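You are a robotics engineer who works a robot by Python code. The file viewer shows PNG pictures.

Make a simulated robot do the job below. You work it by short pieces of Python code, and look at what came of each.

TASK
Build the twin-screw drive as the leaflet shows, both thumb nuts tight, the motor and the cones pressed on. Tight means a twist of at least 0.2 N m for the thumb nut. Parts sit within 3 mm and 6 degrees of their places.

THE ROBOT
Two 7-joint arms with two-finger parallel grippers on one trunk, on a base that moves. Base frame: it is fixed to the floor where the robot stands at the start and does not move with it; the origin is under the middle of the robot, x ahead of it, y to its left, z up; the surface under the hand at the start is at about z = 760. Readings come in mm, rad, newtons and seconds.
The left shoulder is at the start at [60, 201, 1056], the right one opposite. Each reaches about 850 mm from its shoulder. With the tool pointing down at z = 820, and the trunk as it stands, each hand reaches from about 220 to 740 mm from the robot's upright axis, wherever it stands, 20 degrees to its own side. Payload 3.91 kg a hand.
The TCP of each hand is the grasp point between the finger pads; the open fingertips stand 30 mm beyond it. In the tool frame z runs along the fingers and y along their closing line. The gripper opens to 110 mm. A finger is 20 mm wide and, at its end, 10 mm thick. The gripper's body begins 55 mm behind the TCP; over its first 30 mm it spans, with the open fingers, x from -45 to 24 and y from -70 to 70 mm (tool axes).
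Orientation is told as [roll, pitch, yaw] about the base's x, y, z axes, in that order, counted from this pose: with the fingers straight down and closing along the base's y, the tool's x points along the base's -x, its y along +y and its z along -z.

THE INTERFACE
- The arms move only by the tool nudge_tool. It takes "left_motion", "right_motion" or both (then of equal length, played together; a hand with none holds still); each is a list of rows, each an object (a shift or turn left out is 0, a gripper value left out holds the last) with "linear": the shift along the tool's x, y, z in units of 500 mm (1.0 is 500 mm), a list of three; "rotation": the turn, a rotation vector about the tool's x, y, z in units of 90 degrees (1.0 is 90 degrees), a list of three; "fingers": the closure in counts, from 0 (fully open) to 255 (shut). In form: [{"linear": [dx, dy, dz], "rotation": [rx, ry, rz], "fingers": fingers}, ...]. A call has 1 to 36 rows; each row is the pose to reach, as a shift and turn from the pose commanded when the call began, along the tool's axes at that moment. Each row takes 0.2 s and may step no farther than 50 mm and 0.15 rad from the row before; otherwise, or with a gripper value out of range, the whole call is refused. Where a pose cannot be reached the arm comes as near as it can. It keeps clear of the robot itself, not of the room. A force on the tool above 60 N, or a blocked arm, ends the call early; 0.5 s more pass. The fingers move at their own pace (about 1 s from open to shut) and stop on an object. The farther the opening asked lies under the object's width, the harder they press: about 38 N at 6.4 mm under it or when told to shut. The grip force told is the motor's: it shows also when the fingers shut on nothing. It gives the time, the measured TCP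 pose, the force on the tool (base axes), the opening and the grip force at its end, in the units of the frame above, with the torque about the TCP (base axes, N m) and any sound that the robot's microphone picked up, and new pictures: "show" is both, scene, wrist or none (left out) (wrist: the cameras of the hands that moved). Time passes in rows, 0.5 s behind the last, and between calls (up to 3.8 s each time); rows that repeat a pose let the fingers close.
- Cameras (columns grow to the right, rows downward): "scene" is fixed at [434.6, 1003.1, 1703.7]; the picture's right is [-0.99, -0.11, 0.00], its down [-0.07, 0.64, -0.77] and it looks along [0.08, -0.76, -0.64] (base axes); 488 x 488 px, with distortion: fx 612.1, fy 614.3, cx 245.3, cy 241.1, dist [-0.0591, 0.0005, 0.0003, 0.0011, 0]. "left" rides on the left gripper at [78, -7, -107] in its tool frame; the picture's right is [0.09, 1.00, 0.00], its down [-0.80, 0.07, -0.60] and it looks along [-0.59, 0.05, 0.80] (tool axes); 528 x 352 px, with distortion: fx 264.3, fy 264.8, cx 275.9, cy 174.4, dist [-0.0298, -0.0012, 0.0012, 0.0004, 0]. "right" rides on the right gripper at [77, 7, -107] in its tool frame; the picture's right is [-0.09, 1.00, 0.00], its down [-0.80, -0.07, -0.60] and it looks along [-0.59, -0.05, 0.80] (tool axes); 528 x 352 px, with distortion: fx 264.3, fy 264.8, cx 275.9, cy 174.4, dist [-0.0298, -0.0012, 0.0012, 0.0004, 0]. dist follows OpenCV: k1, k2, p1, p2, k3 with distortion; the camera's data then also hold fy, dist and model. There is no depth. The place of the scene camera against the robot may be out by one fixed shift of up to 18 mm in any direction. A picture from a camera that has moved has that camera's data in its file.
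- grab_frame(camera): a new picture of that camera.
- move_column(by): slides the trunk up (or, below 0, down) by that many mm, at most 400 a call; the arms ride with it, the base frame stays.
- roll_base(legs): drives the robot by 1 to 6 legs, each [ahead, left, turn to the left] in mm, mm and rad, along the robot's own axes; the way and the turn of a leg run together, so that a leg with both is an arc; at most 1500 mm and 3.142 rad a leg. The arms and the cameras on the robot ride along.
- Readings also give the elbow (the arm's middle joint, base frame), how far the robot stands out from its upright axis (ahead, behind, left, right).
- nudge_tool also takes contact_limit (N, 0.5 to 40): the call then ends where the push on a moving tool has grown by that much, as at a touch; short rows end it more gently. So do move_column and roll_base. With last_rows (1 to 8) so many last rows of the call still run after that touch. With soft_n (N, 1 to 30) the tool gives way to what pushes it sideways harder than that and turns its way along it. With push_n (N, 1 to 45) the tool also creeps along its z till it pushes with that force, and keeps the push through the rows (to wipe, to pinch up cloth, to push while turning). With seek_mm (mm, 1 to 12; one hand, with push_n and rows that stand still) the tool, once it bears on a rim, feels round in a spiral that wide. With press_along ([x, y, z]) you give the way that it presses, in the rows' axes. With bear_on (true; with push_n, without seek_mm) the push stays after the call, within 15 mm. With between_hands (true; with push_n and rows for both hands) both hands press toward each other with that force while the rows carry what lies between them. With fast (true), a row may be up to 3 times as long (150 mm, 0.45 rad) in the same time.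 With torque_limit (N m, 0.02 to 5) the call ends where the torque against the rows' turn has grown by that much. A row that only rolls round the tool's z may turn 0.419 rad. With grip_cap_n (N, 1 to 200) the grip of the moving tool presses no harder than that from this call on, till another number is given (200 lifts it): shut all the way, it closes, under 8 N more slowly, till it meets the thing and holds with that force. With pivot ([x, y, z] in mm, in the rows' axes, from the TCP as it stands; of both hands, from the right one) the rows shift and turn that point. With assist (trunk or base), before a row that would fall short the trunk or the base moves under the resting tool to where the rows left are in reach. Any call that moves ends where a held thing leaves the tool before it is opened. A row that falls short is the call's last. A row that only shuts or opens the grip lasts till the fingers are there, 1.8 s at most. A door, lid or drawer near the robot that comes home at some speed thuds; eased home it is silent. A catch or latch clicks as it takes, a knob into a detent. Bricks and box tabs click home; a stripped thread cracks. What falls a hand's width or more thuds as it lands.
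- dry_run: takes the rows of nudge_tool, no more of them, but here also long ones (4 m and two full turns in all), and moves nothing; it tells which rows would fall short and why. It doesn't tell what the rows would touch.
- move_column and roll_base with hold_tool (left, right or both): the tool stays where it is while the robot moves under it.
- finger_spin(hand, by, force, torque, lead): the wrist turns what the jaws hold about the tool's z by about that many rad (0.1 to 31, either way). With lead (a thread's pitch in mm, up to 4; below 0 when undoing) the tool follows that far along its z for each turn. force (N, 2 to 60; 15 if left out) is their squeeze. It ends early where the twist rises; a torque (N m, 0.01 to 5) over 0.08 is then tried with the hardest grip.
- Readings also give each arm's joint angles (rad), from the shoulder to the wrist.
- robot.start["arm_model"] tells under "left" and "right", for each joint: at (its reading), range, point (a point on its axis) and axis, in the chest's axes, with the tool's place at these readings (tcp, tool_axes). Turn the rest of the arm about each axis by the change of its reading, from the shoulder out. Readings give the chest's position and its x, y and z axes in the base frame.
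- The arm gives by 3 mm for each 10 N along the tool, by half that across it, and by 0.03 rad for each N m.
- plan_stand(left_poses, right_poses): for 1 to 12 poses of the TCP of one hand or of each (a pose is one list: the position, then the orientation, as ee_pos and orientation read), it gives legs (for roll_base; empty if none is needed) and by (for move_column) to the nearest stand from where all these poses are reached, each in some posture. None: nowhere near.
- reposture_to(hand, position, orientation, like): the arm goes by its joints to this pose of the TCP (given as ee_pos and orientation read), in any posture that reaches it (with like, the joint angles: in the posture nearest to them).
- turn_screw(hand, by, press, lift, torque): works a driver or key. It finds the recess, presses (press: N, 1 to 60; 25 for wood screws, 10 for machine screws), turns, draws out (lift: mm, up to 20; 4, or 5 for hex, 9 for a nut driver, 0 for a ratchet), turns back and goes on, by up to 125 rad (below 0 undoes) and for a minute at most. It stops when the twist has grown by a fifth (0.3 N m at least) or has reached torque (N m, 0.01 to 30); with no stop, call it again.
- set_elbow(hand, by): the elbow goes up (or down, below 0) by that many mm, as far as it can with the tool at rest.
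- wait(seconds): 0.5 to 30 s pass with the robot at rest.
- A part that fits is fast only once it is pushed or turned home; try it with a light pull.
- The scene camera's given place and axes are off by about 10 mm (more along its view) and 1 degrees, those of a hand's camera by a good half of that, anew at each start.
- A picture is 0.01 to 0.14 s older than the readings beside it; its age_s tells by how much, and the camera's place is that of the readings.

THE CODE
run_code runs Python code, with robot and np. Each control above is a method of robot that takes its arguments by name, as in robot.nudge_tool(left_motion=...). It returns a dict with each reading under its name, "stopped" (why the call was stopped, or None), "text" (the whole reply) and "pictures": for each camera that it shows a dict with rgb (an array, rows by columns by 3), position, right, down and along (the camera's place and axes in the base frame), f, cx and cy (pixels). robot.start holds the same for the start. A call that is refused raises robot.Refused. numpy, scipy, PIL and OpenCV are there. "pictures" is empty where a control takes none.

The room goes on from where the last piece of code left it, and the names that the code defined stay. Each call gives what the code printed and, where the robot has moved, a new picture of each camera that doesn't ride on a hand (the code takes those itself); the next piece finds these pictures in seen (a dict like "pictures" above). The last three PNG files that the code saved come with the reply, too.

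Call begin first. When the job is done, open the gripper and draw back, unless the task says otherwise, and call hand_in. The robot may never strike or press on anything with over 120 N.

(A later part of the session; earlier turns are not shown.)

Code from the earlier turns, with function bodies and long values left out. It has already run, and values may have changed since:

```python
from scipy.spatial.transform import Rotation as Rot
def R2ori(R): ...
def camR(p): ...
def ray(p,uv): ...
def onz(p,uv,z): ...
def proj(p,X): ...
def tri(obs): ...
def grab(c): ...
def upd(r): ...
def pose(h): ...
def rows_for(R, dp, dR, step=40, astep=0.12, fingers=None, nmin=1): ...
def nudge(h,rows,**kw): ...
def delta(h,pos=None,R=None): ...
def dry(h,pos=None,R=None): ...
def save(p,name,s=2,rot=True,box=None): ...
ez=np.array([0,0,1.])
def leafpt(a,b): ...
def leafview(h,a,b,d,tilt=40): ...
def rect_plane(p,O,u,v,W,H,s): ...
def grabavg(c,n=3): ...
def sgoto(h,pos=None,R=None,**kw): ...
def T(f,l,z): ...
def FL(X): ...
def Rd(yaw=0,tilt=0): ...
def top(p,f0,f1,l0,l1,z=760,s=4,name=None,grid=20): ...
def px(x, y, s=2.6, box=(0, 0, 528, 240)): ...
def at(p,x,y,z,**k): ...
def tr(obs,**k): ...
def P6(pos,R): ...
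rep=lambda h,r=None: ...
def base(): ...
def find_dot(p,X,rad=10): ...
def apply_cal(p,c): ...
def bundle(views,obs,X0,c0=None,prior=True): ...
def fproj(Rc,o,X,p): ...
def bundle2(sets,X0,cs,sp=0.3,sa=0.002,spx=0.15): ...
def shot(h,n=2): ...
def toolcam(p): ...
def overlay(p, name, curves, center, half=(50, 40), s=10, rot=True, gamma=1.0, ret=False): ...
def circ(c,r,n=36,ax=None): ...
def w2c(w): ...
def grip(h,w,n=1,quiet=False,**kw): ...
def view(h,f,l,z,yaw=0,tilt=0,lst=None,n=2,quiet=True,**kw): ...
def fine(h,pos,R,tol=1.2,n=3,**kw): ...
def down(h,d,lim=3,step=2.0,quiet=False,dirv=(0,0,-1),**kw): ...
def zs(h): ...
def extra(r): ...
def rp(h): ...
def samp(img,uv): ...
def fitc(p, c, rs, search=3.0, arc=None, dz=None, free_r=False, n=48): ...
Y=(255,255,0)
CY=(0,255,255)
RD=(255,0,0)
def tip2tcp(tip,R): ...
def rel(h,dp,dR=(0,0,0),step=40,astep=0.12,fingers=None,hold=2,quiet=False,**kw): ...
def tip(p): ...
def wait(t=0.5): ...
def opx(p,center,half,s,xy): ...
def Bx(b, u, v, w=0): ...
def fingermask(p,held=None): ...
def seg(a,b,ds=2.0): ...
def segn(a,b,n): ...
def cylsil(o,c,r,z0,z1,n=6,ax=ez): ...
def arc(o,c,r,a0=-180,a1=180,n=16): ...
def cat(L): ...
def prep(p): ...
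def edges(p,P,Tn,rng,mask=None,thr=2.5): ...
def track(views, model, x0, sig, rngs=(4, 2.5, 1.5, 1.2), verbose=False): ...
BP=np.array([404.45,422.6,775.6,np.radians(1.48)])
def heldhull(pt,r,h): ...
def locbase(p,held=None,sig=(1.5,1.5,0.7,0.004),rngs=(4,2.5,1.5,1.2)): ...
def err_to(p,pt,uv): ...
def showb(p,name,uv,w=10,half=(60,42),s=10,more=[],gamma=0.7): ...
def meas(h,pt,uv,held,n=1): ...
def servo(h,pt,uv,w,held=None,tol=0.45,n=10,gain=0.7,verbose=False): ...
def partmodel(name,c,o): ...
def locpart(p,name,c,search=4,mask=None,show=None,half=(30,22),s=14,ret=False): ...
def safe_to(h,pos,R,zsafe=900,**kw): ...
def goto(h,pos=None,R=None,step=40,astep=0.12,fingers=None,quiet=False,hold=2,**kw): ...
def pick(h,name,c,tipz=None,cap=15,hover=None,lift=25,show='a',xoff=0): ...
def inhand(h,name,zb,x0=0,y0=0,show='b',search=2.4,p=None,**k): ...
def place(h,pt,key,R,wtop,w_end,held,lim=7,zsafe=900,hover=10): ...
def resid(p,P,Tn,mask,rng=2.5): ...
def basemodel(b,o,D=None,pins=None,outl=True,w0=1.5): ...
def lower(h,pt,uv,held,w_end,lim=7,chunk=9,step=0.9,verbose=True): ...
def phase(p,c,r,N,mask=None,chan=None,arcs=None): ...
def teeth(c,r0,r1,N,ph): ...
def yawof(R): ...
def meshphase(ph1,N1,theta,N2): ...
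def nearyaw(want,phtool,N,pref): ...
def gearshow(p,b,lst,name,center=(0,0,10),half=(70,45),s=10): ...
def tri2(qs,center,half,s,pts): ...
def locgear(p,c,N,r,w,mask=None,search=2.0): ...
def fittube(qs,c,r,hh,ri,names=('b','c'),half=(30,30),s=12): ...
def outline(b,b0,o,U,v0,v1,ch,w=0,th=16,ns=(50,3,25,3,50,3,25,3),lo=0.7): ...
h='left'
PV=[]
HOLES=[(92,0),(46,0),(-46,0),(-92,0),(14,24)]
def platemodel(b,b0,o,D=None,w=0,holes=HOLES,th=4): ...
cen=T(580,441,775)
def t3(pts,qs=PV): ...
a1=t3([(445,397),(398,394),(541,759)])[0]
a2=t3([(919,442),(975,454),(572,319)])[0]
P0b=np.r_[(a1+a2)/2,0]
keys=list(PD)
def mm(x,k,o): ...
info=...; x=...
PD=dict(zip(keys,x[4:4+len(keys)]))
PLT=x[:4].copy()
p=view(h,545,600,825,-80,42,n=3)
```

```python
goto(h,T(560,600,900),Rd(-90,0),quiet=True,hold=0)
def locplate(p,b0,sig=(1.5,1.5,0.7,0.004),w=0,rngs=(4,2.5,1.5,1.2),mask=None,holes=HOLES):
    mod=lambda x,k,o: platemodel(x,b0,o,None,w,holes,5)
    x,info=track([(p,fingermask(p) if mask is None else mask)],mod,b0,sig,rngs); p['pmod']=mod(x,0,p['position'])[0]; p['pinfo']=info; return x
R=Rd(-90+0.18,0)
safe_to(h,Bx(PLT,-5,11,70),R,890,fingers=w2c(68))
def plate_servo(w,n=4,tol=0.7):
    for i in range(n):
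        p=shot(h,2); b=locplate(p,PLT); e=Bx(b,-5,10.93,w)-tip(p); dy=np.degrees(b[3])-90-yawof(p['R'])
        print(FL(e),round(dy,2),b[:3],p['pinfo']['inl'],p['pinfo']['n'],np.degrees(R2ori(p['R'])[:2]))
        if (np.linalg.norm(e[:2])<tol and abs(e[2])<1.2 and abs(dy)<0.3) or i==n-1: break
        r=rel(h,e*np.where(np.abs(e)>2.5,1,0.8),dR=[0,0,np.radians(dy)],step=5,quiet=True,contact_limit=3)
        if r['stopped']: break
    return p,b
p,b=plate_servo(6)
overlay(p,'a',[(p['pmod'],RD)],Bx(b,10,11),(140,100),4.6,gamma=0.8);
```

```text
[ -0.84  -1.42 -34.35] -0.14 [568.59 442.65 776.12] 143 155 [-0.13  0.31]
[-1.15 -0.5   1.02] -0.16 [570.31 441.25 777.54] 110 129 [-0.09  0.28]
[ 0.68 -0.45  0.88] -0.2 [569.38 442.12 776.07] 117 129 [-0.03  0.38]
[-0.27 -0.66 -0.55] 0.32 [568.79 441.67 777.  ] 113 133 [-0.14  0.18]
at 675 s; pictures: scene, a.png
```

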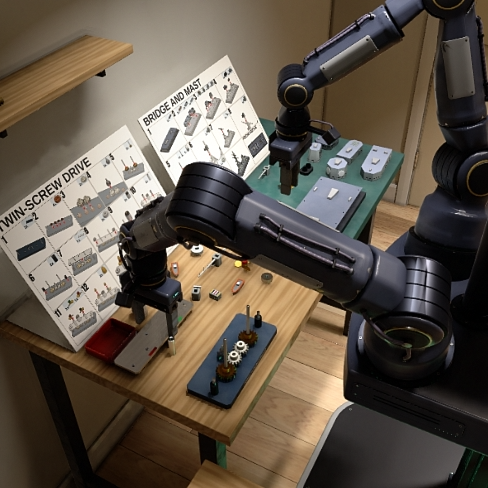

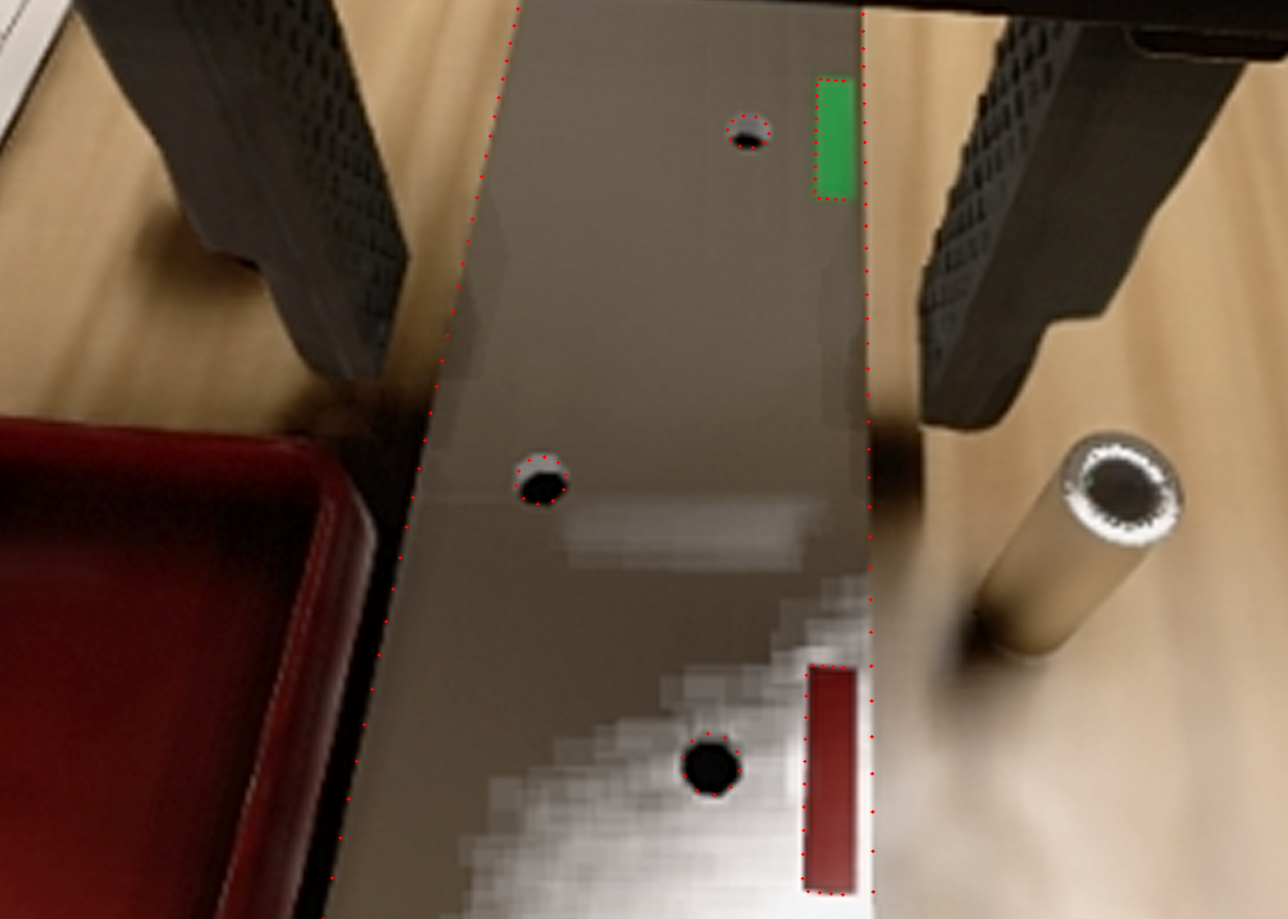

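```python
print('tray corner',FL(onz(p,opx(p,Bx(b,10,11),(140,100),4.6,(300,438)),779)))
r=rel(h,[0,0,-14],step=2,contact_limit=3)
p,b=plate_servo(-7.5,n=2,tol=1.2)
if not r['stopped']:
    grip(h,0,grip_cap_n=200)
    p0=shot(h,3); b=locplate(p0,PLT); print(b,FL(tip(p0)))
    rel(h,[0,0,25],step=4,hold=3)
    p=shot(h,3); save(p,'a',2.4)
```

```text
tray corner [624.53 453.83 779.  ]
left t 676.9 fl [581.09 435.33 797.9 ] rpy [ -0.11   0.17 -90.1 ] Fm [ 0.12  0.26 -0.03] T [-0.   -0.02  0.02] w 68.5 gf 0.1 
[-0.82  0.21  0.37] 0.34 [569.68 440.83 774.92] 100 115 [-0.09  0.26]
[-0.23 -0.31  0.18] -0.16 [569.97 441.9  775.61] 102 117 [-0.23  0.18]
left t 678.8 fl [580.35 435.57 798.6 ] rpy [ -0.4    0.23 -89.7 ] Fm [ 0.06 -0.09  0.06] T [ 0.01 -0.02  0.01] w 57.3 gf 37.7 
[569.91 441.87 775.73   0.  ] [581.12 436.96 768.23]
left t 680.9 fl [580.25 436.61 823.7 ] rpy [ -0.4    0.23 -89.7 ] Fm [ 0.04  0.23 -1.39] T [-0.    0.03  0.03] w 57.3 gf 38.2
at 681 s; pictures: scene, a.png
```

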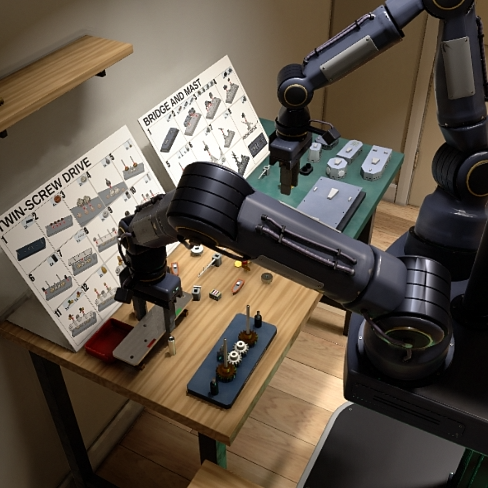

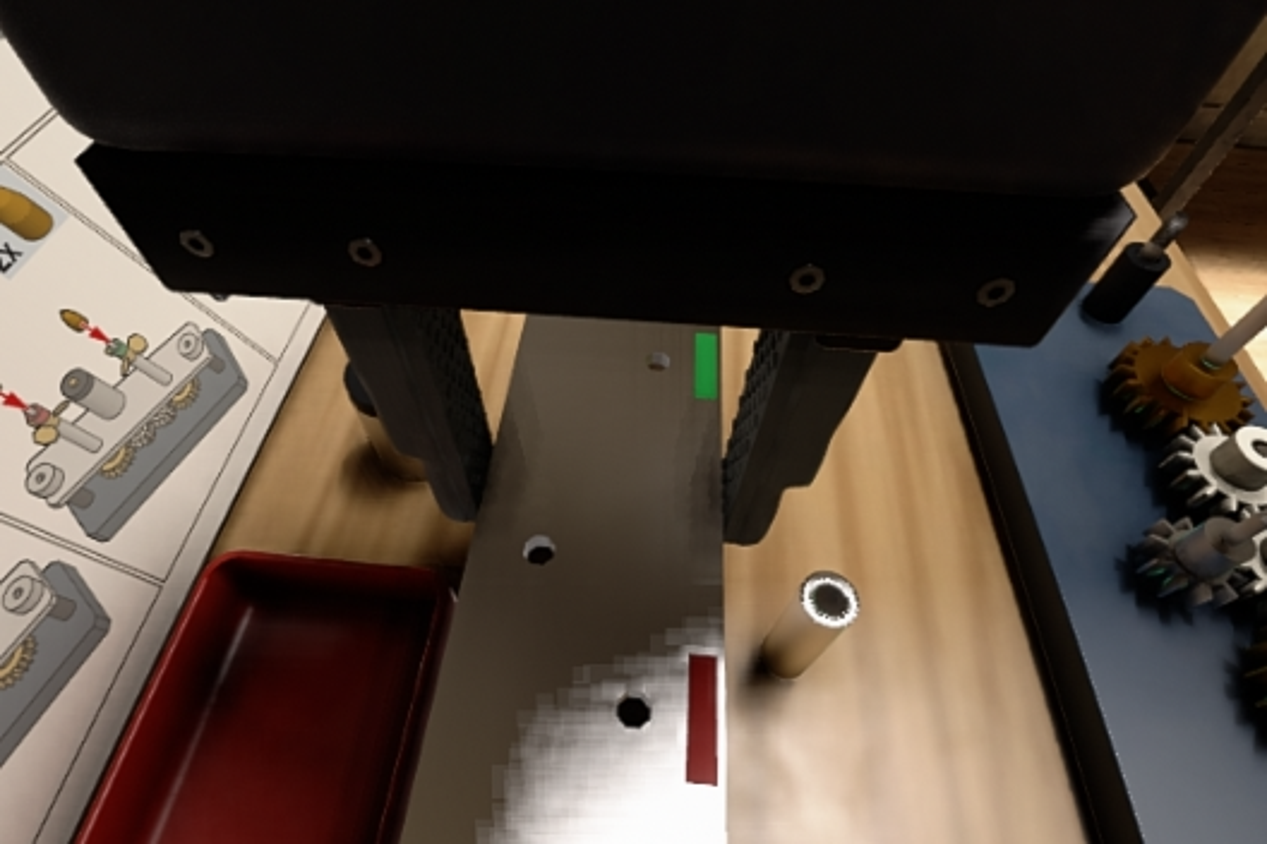

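```python
rel(h,[0,0,95],step=15,quiet=True)
ZB=np.zeros(4)
def plate6(p,x0=None):
    # plate frame (as Bx with zero pose) -> base frame: rotation vector + origin
    if x0 is None:
        Rp=p['R']@PH_R; t=p['tcp']+p['R']@PH_t
    else: Rp,t=x0
    def mod(x,k,o):
        Q=Rot.from_rotvec(x[3:]).as_matrix()@Rp; o0=Rp.T@(o-t)
        P,Tn=platemodel(ZB,ZB,o0,None,0,HOLES,5); return P@Q.T+t+x[:3],Tn@Q.T
    x,info=track([(p,fingermask(p))],mod,np.zeros(6),[1.5,1.5,1.5,.015,.015,.015],(3,2,1.5,1.2))
    p['pmod']=mod(x,0,p['position'])[0]; p['pinfo']=info
    return Rot.from_rotvec(x[3:]).as_matrix()@Rp,t+x[:3]
b=locplate(p0,PLT); Rp=Rot.from_rotvec([0,0,b[3]]).as_matrix(); PH_R=p0['R'].T@Rp; PH_t=p0['R'].T@(Bx(b,0,0)-p0['tcp']); print('at grip',PH_t)
p=shot(h,4); Rp,t=plate6(p); print(p['pinfo']); print('now',p['R'].T@(t-p['tcp']),'turn in hand (f,l,z deg)',np.degrees(FL(Rot.from_matrix(Rp@(p['R']@PH_R).T).as_rotvec())))
overlay(p,'a',[(p['pmod'],RD)],t+T(11,10,0),(140,100),4.6,gamma=0.8)
SVw=[]
view('right',400,330,945,20,0,SVw,3,fingers=0); view('right',405,300,930,70,20,SVw,3)
for q,n in zip(SVw,'bc'):
    b=locbase(q); print(b,q['info']['inl'],q['info']['n'])
    showb(q,n,(0,0),50,half=(110,80),s=6,more=[(circ(Bx(b,u,0,99),1.9,24),CY) for u in (46,-46)]+[(circ(Bx(b,14,24,35),1.3,24),CY)])
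```

```text
at grip [  4.98 -11.24  22.58]
{'n': 95, 'inl': 78, 'mad': 0.19521509360102332, 'sd': array([0.07, 0.08, 0.17, 0.01, 0.01, 0.  ])}
now [  4.97 -11.24  22.67] turn in hand (f,l,z deg) [-0.01  0.18 -0.05]
[403.71 421.57 775.25   0.02] 113 129
[404.82 422.32 775.01   0.02] 135 157
at 687 s; pictures: scene, a.png, b.png, c.png
```

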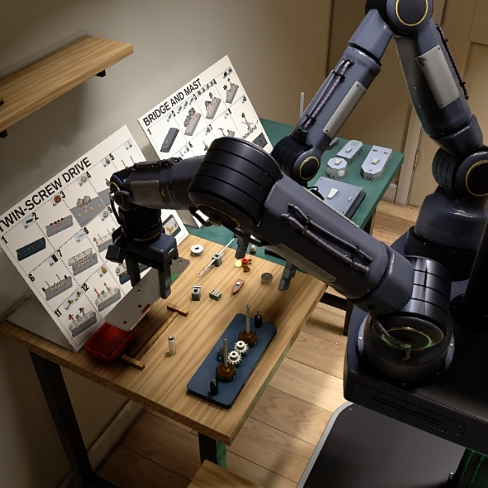

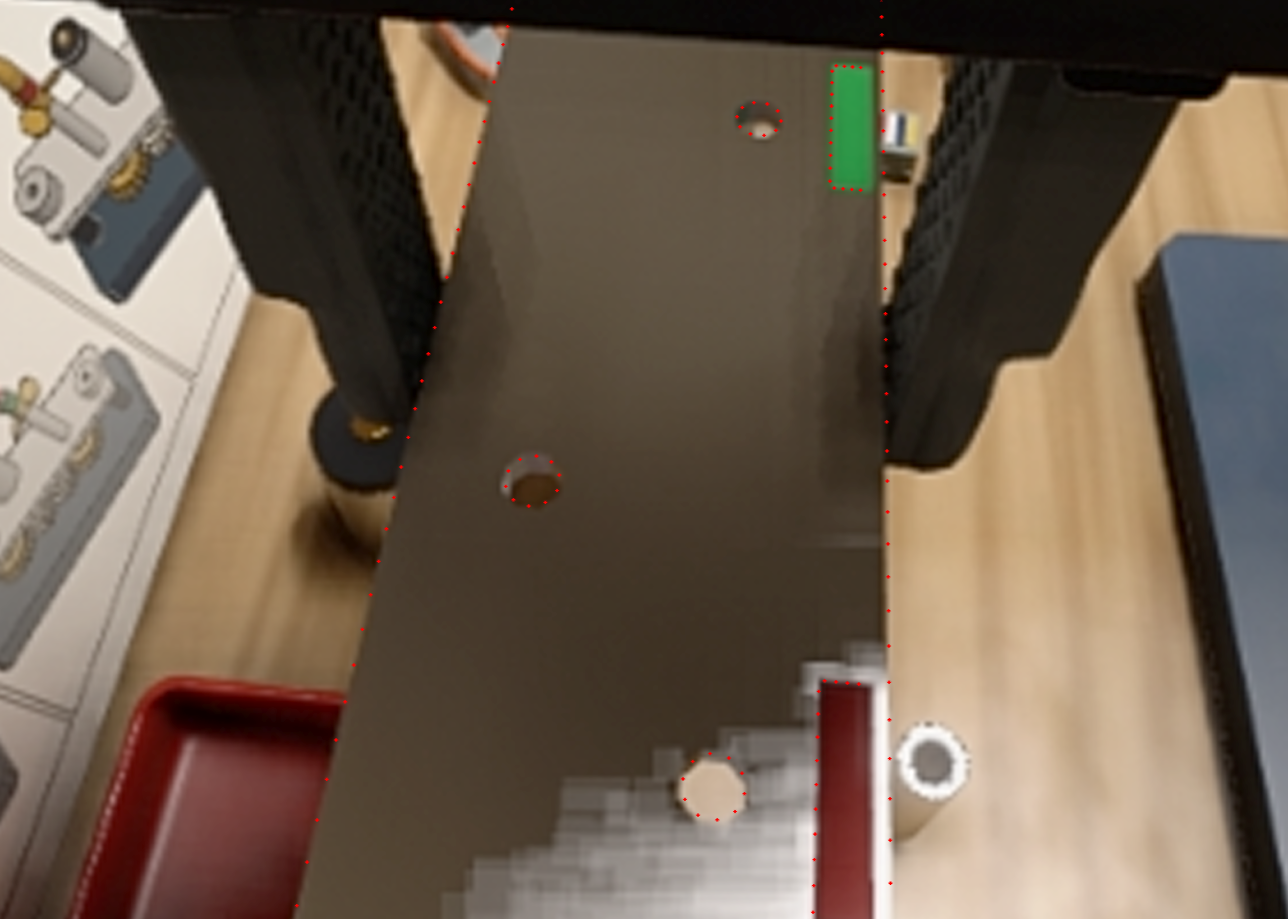

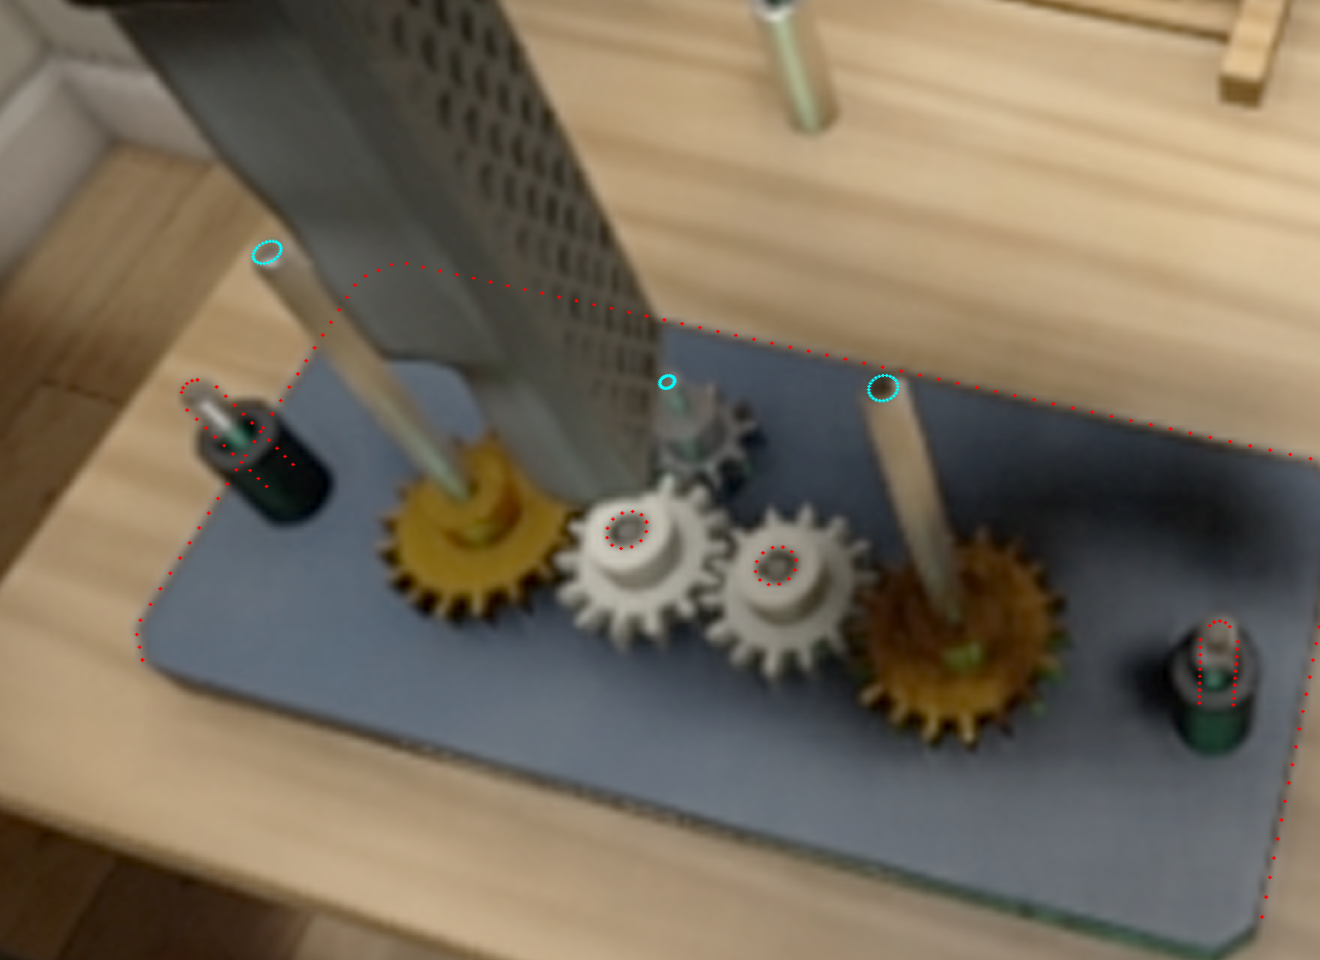

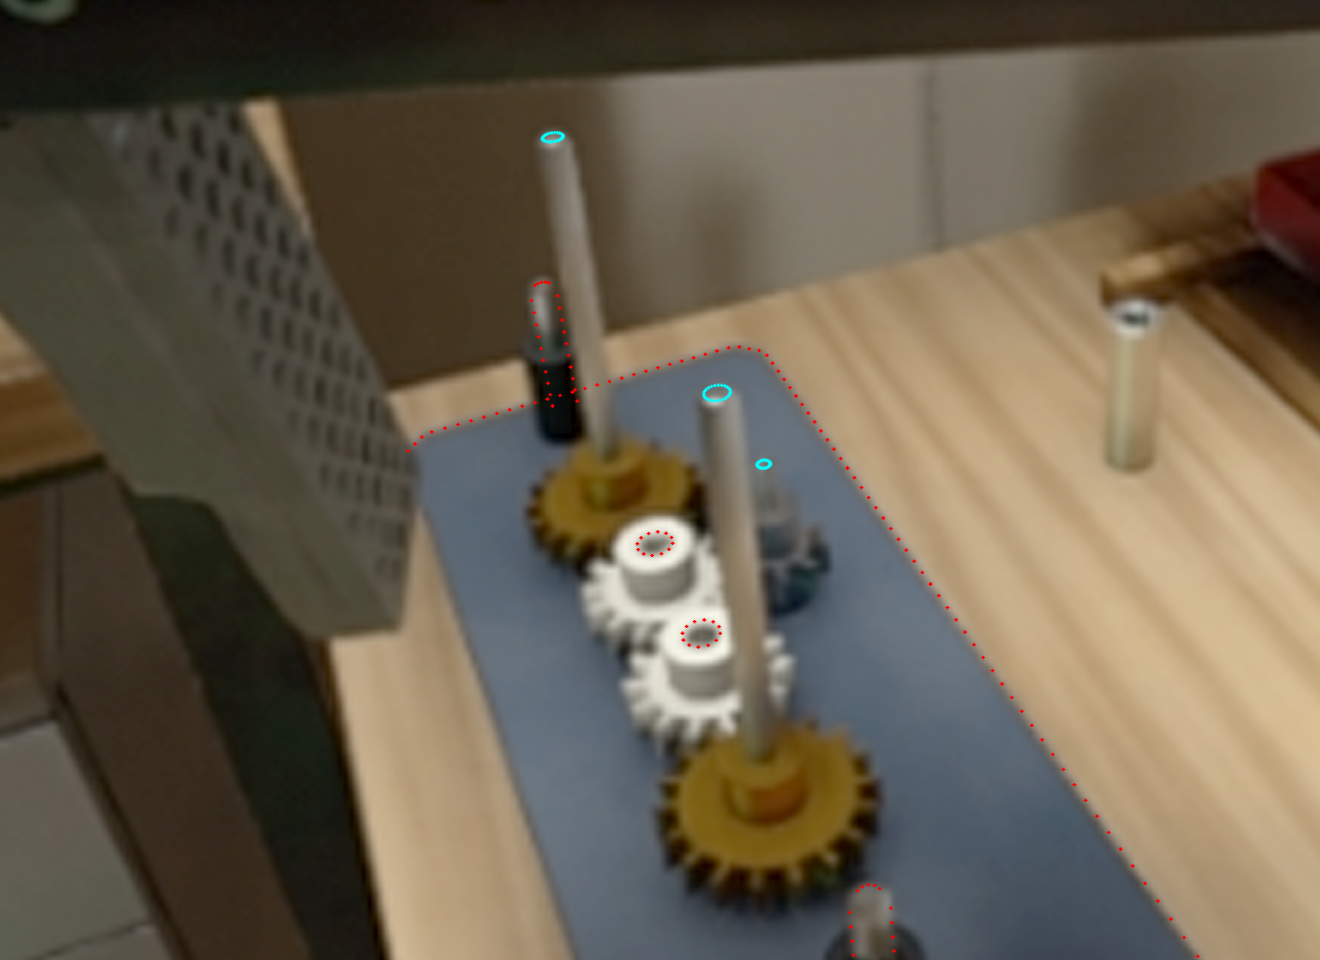

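```python
PH_t=np.array([4.97,-11.24,22.63])
view('right',400,235,905,78,22)
BP[:]=[404.3,422.2,775.3,np.radians(1.42)]
def plate_target(b,wb):   # wb: height of the plate's underside above the base
    Rp=Rot.from_rotvec([0,0,b[3]]).as_matrix(); R=Rp@PH_R.T
    return Bx(b,0,0,wb+5)-R@PH_t,R
pos,R=plate_target(BP,135); print(FL(pos),np.degrees(R2ori(R)),dry(h,pos,R))
goto(h,pos,R,step=20)
pos,R=plate_target(BP,108); fine(h,pos,R,step=5); rp(h)
def observe(show=None):
    p=shot('left',2); Rp=p['R']@PH_R; t=p['tcp']+p['R']@PH_t
    q=shot('right',3)
    pb=np.r_[FL(t),Rot.from_matrix(Rp).as_rotvec()[2]]
    lf=np.array([p['tcp']+p['R']@np.array([x,y,z]) for x in (-12,12) for y in (-50,50) for z in (-55,32)])
    m=fingermask(q,lf)
    xp=locplate(q,pb,mask=m,rngs=(3,2,1.5,1.2))
    hull=np.array([Bx(xp,u,v,w) for u in (-106,106) for v in (-20,42) for w in (1,-6)])
    b=locbase(q,hull)
    d=FL(Bx(xp,0,0,-5)-Bx(b,0,0,0))
    print('observer: plate-base',d,'yaw',round(np.degrees(xp[3]-b[3]),2),'| by readings',FL(t-5*ez-Bx(BP,0,0)),round(np.degrees(pb[3]-BP[3]),2),'tilt',np.degrees(FL(Rot.from_matrix(Rp).as_rotvec())[:2]),'|',q['pinfo']['inl'],q['pinfo']['sd'][:3],q['info']['inl'],q['info']['sd'][:3])
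    if show:
        overlay(q,show[0],[(q['mod'],RD),(q['pmod'],CY)],Bx(b,-20,5,0.6*d[2]),(110,95),5,gamma=0.7)
        hb=t+Rp@T(0,46,-5); ht=t+Rp@T(0,46,0)
        overlay(p,show[1],[(circ(ht,3.3),CY),(circ(hb,3.3),Y),(circ(Bx(BP,46,0,99),1.9),RD)],hb,(16,14),28,gamma=0.7)
    return d,xp,b,p,q
d,xp,b,p,q=observe('ab')
```

```text
[415.8  417.48 937.85] [  -0.32    0.17 -110.6 ] every row is in reach
left t 691.0 fl [417.3  417.74 935.  ] rpy [ -0.11   0.23 -88.67] Fm [-0.51 -0.18 -1.51] T [ 0.01 -0.01 -0.03] w 57.3 gf 37.4 
left t 693.1 fl [415.21 418.08 909.9 ] rpy [ -0.23   0.11 -88.27] Fm [-0.32  0.22 -1.44] T [-0.04  0.01  0.02] w 57.3 gf 37.9 
observer: plate-base [ -0.61   2.58 107.5 ] yaw 0.26 | by readings [ -0.46   1.71 107.41] 0.24 tilt [-0.11 -0.09] | 7 [0.78 1.29 0.59] 168 [0.07 0.22 0.18]
at 693 s; pictures: scene, a.png, b.png
```

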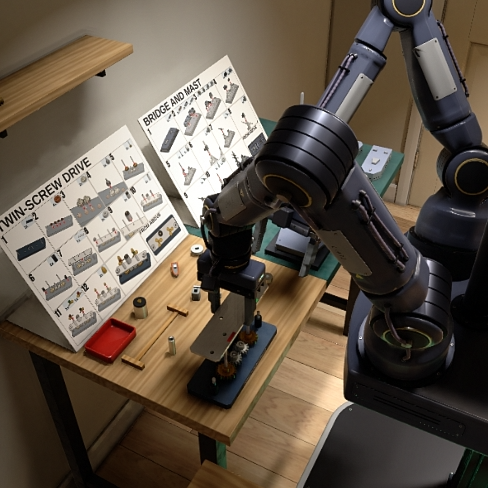

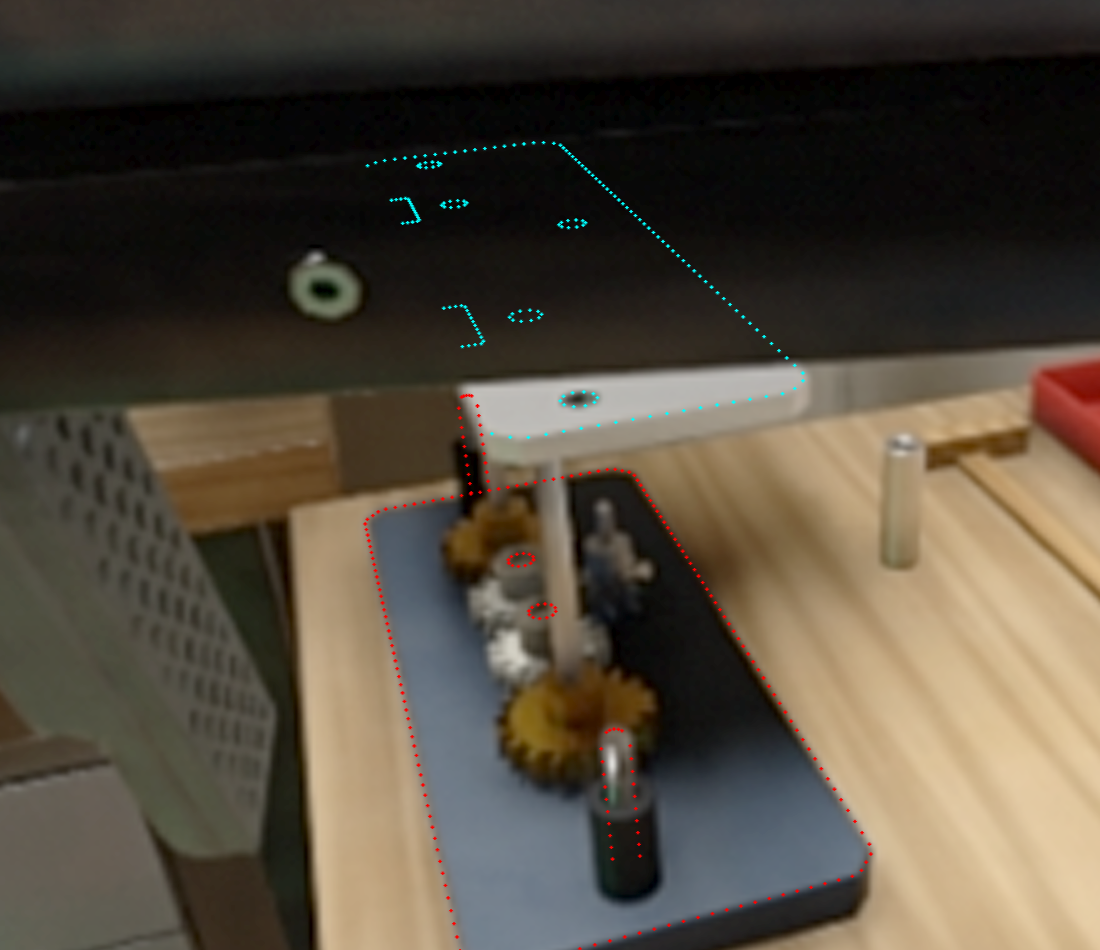

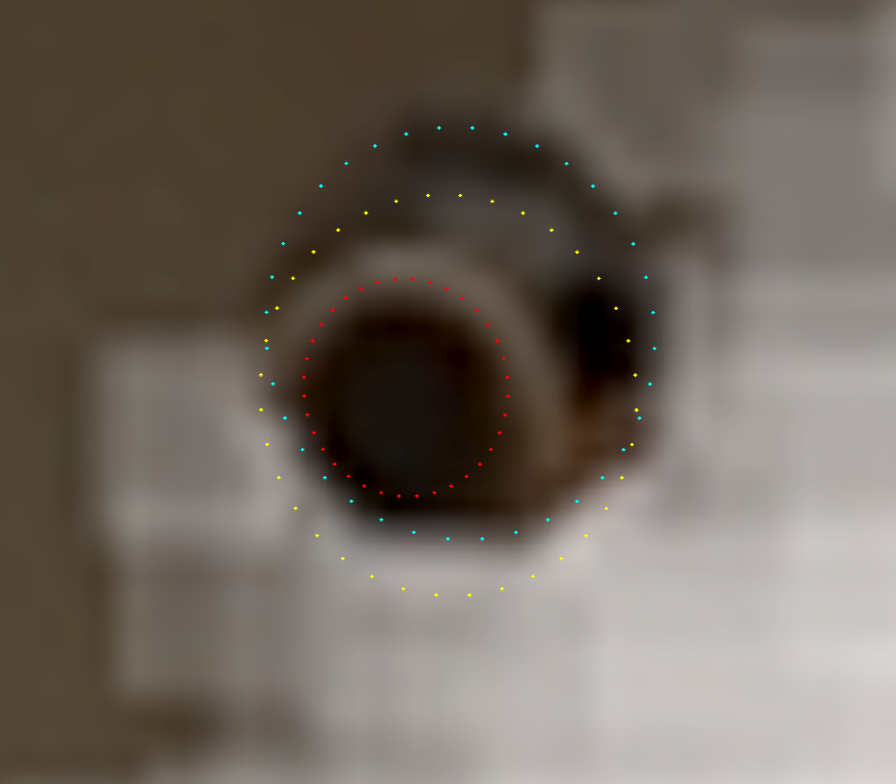

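```python
view('right',400,262,950,80,29)
rel(h,T(0.4,-1.3,-4),dR=[0,0,np.radians(-0.2)],step=2,quiet=True,contact_limit=3)
d,xp,b,p,q=observe('ab')
```

```text
observer: plate-base [  0.6    1.51 103.67] yaw -0.23 | by readings [ -0.75   0.5  104.15] -0.39 tilt [-0.06 -0.03] | 153 [0.11 0.36 0.2 ] 146 [0.08 0.23 0.26]
at 695 s; pictures: scene, a.png, b.png
```

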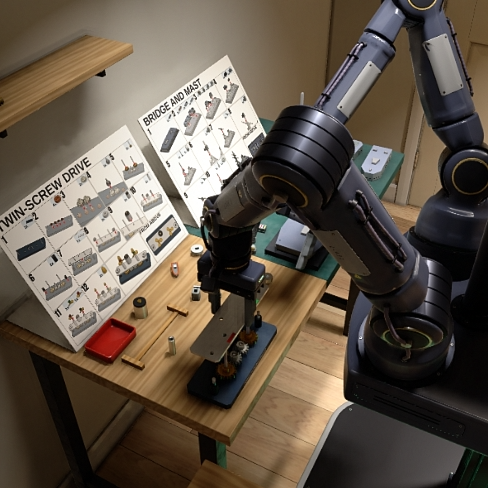

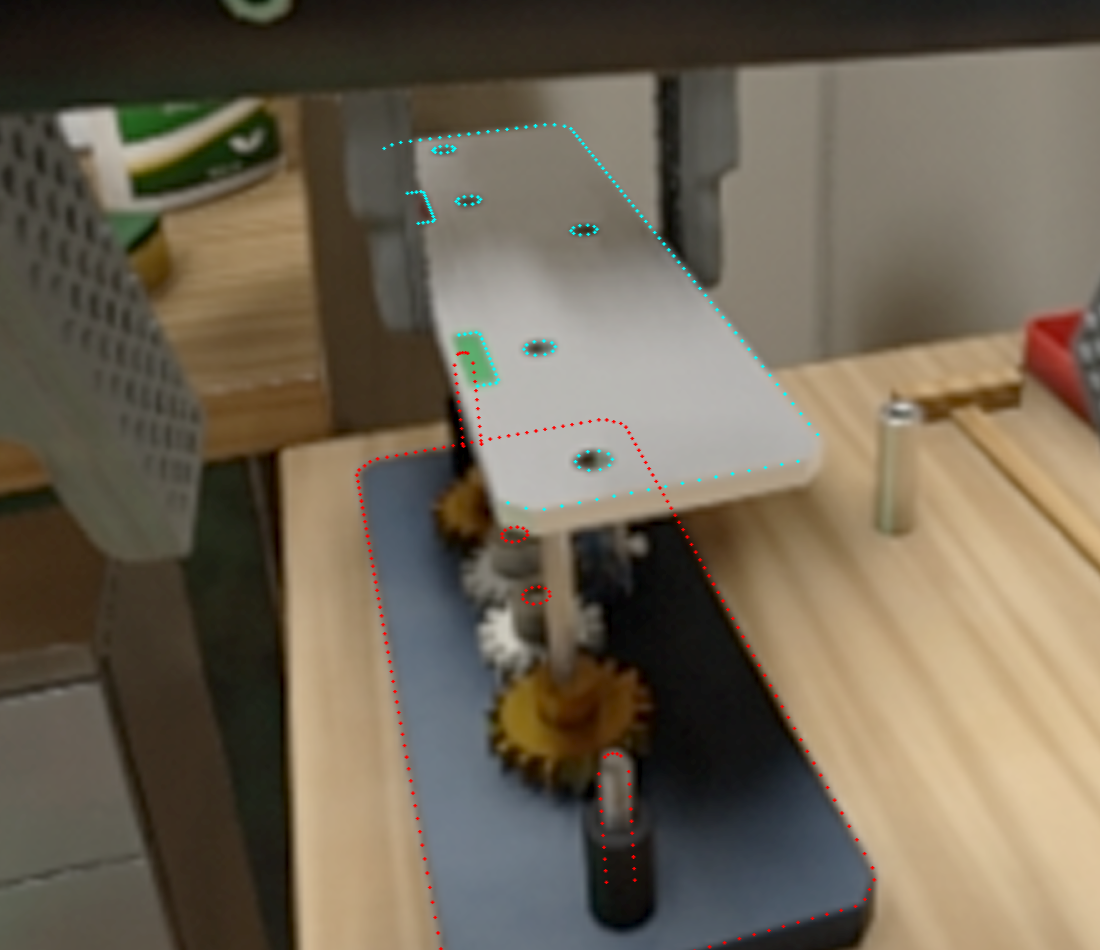

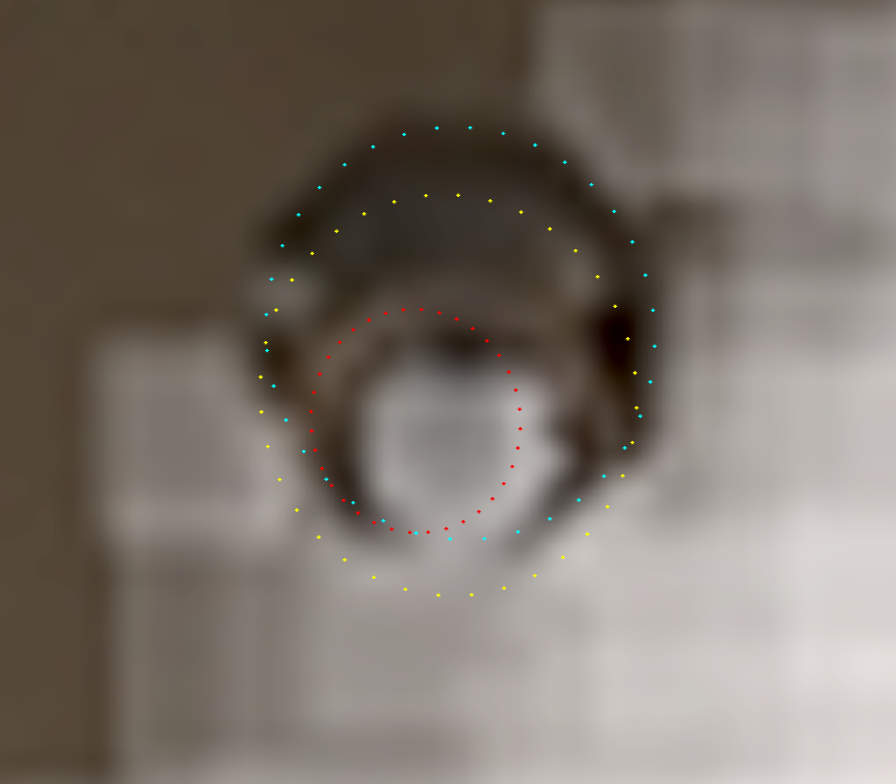

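```python
r=down(h,13,5,0.7)
d,xp,b,p,q=observe('ab'); save(p,'c',2.4)
```

```text
left t 699.7 fl [414.88 417.29 893.1 ] rpy [ -0.29   0.06 -88.72] F [-0.45  0.57 -1.9 ] T [0.01 0.02 0.02] w 57.3 gf 38.0 
observer: plate-base [ 0.18  1.57 89.98] yaw -0.29 | by readings [-1.09  1.21 90.07] -0.35 tilt [-0.07  0.01] | 153 [0.1  0.32 0.19] 136 [0.08 0.23 0.26]
at 700 s; pictures: scene, a.png, b.png, c.png
```

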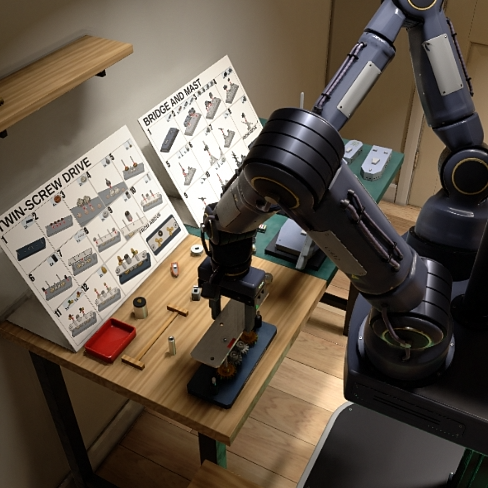

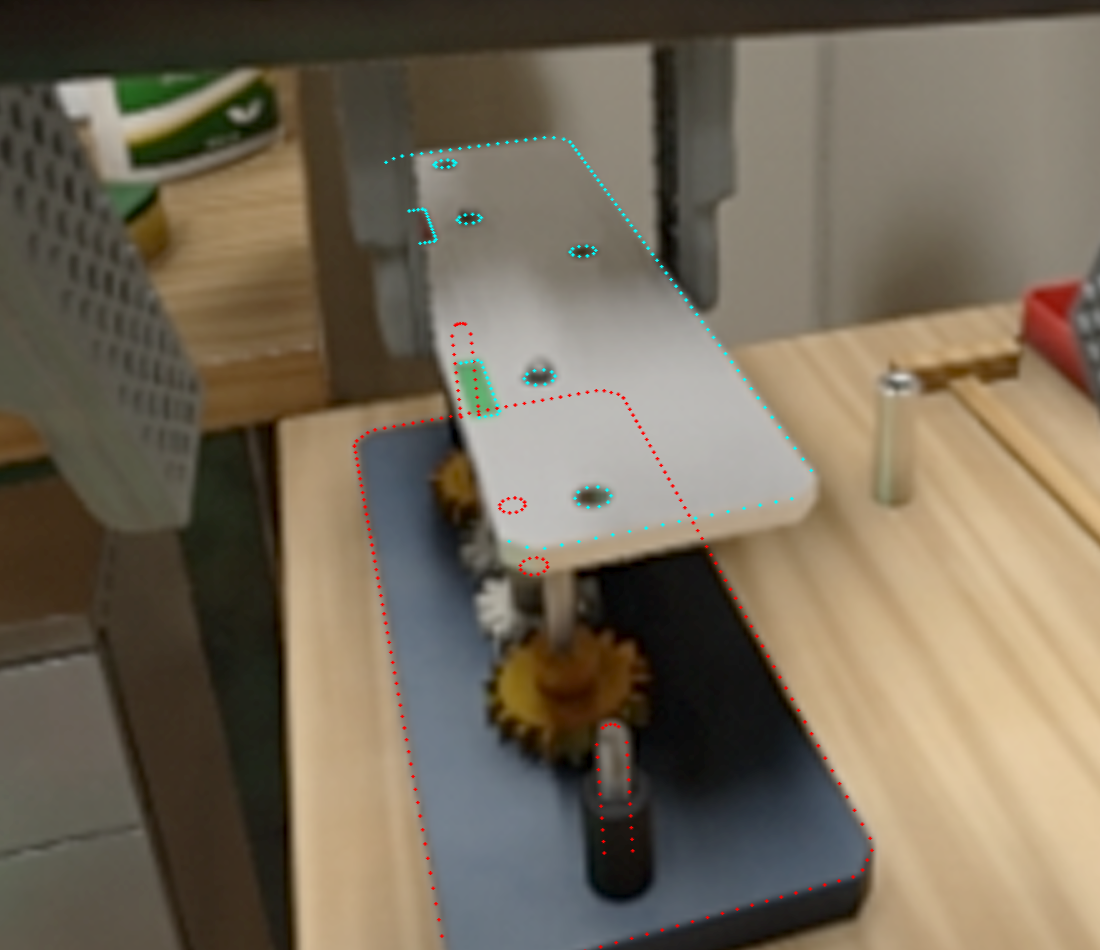

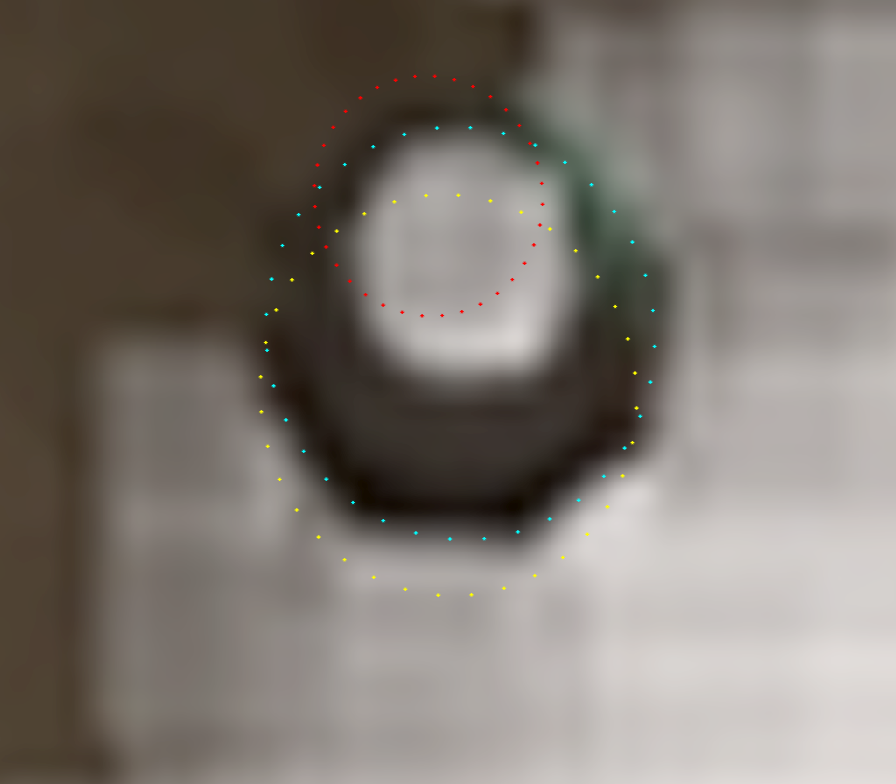

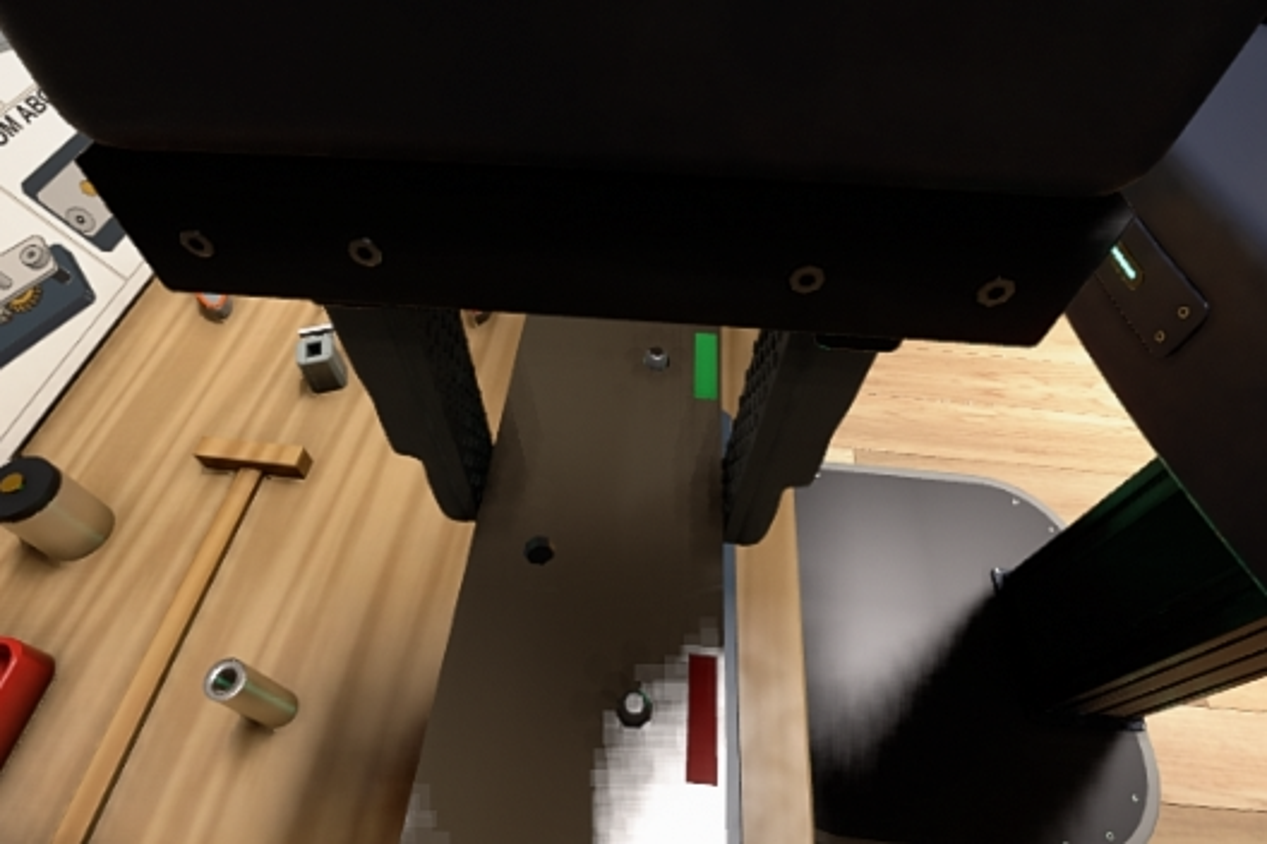

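```python
for i in range(5):
    dd=min(12,d[2]-44)
    if dd<1.5: break
    e=np.array([0.4-d[0],1.1-d[1],0]); e=np.where(np.abs(e)>0.4,0.6*e,0)
    dy=-np.degrees(xp[3]-b[3]); dy=0.6*dy if abs(dy)>0.2 else 0
    r=rel(h,T(e[0],e[1],-dd),dR=[0,0,np.radians(dy)],step=1.2,contact_limit=6,hold=1)
    d,xp,b,p,q=observe()
    if r['stopped']: break
d,xp,b,p,q=observe('ab'); save(p,'b',2.4)
```

```text
left t 702.5 fl [415.18 418.17 881.8 ] rpy [ -0.34   0.06 -88.21] F [ 0.24  0.74 -1.5 ] T [-0.06 -0.01 -0.01] w 57.3 gf 38.3 
observer: plate-base [ 0.2   2.19 78.47] yaw 0.31 | by readings [-1.41  0.77 78.86] 0.18 tilt [-0.13  0.17] | 146 [0.1  0.34 0.22] 132 [0.08 0.23 0.27]
left t 705.2 fl [415.19 416.55 871.2 ] rpy [ -0.34   0.06 -88.21] F [ 0.35  1.01 -1.1 ] T [-0.04  0.04 -0.02] w 57.3 gf 38.0 
observer: plate-base [ 0.48  0.93 67.04] yaw 0.3 | by readings [-0.08 -0.74 68.12] 0.22 tilt [-0.11  0.12] | 150 [0.11 0.33 0.24] 120 [0.08 0.26 0.32]
left t 707.6 fl [414.88 417.29 857.3 ] rpy [ -0.46   0.17 -88.67] F [ 0.44  0.5  -3.2 ] T [0.02 0.01 0.01] w 57.3 gf 37.8 
observer: plate-base [ 0.74  1.51 53.53] yaw -0.09 | by readings [-0.68  0.81 55.89] -0.27 tilt [0.   0.22] | 146 [0.1  0.31 0.24] 115 [0.08 0.27 0.33]
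left t 709.6 fl [415.04 415.85 849.5 ] rpy [ -0.46   0.17 -88.67] F [-0.43  0.8  -1.  ] T [-0.    0.01  0.  ] w 57.3 gf 37.4 
observer: plate-base [ 0.08  0.7  44.69] yaw -0.16 | by readings [-0.19 -0.75 45.97] -0.24 tilt [-0.14  0.19] | 140 [0.1  0.31 0.26] 111 [0.08 0.28 0.35]
observer: plate-base [ 0.08  0.67 44.75] yaw -0.16 | by readings [-0.19 -0.75 45.97] -0.24 tilt [-0.14  0.19] | 140 [0.1  0.31 0.25] 113 [0.08 0.29 0.35]
at 710 s; pictures: scene, a.png, b.png
```

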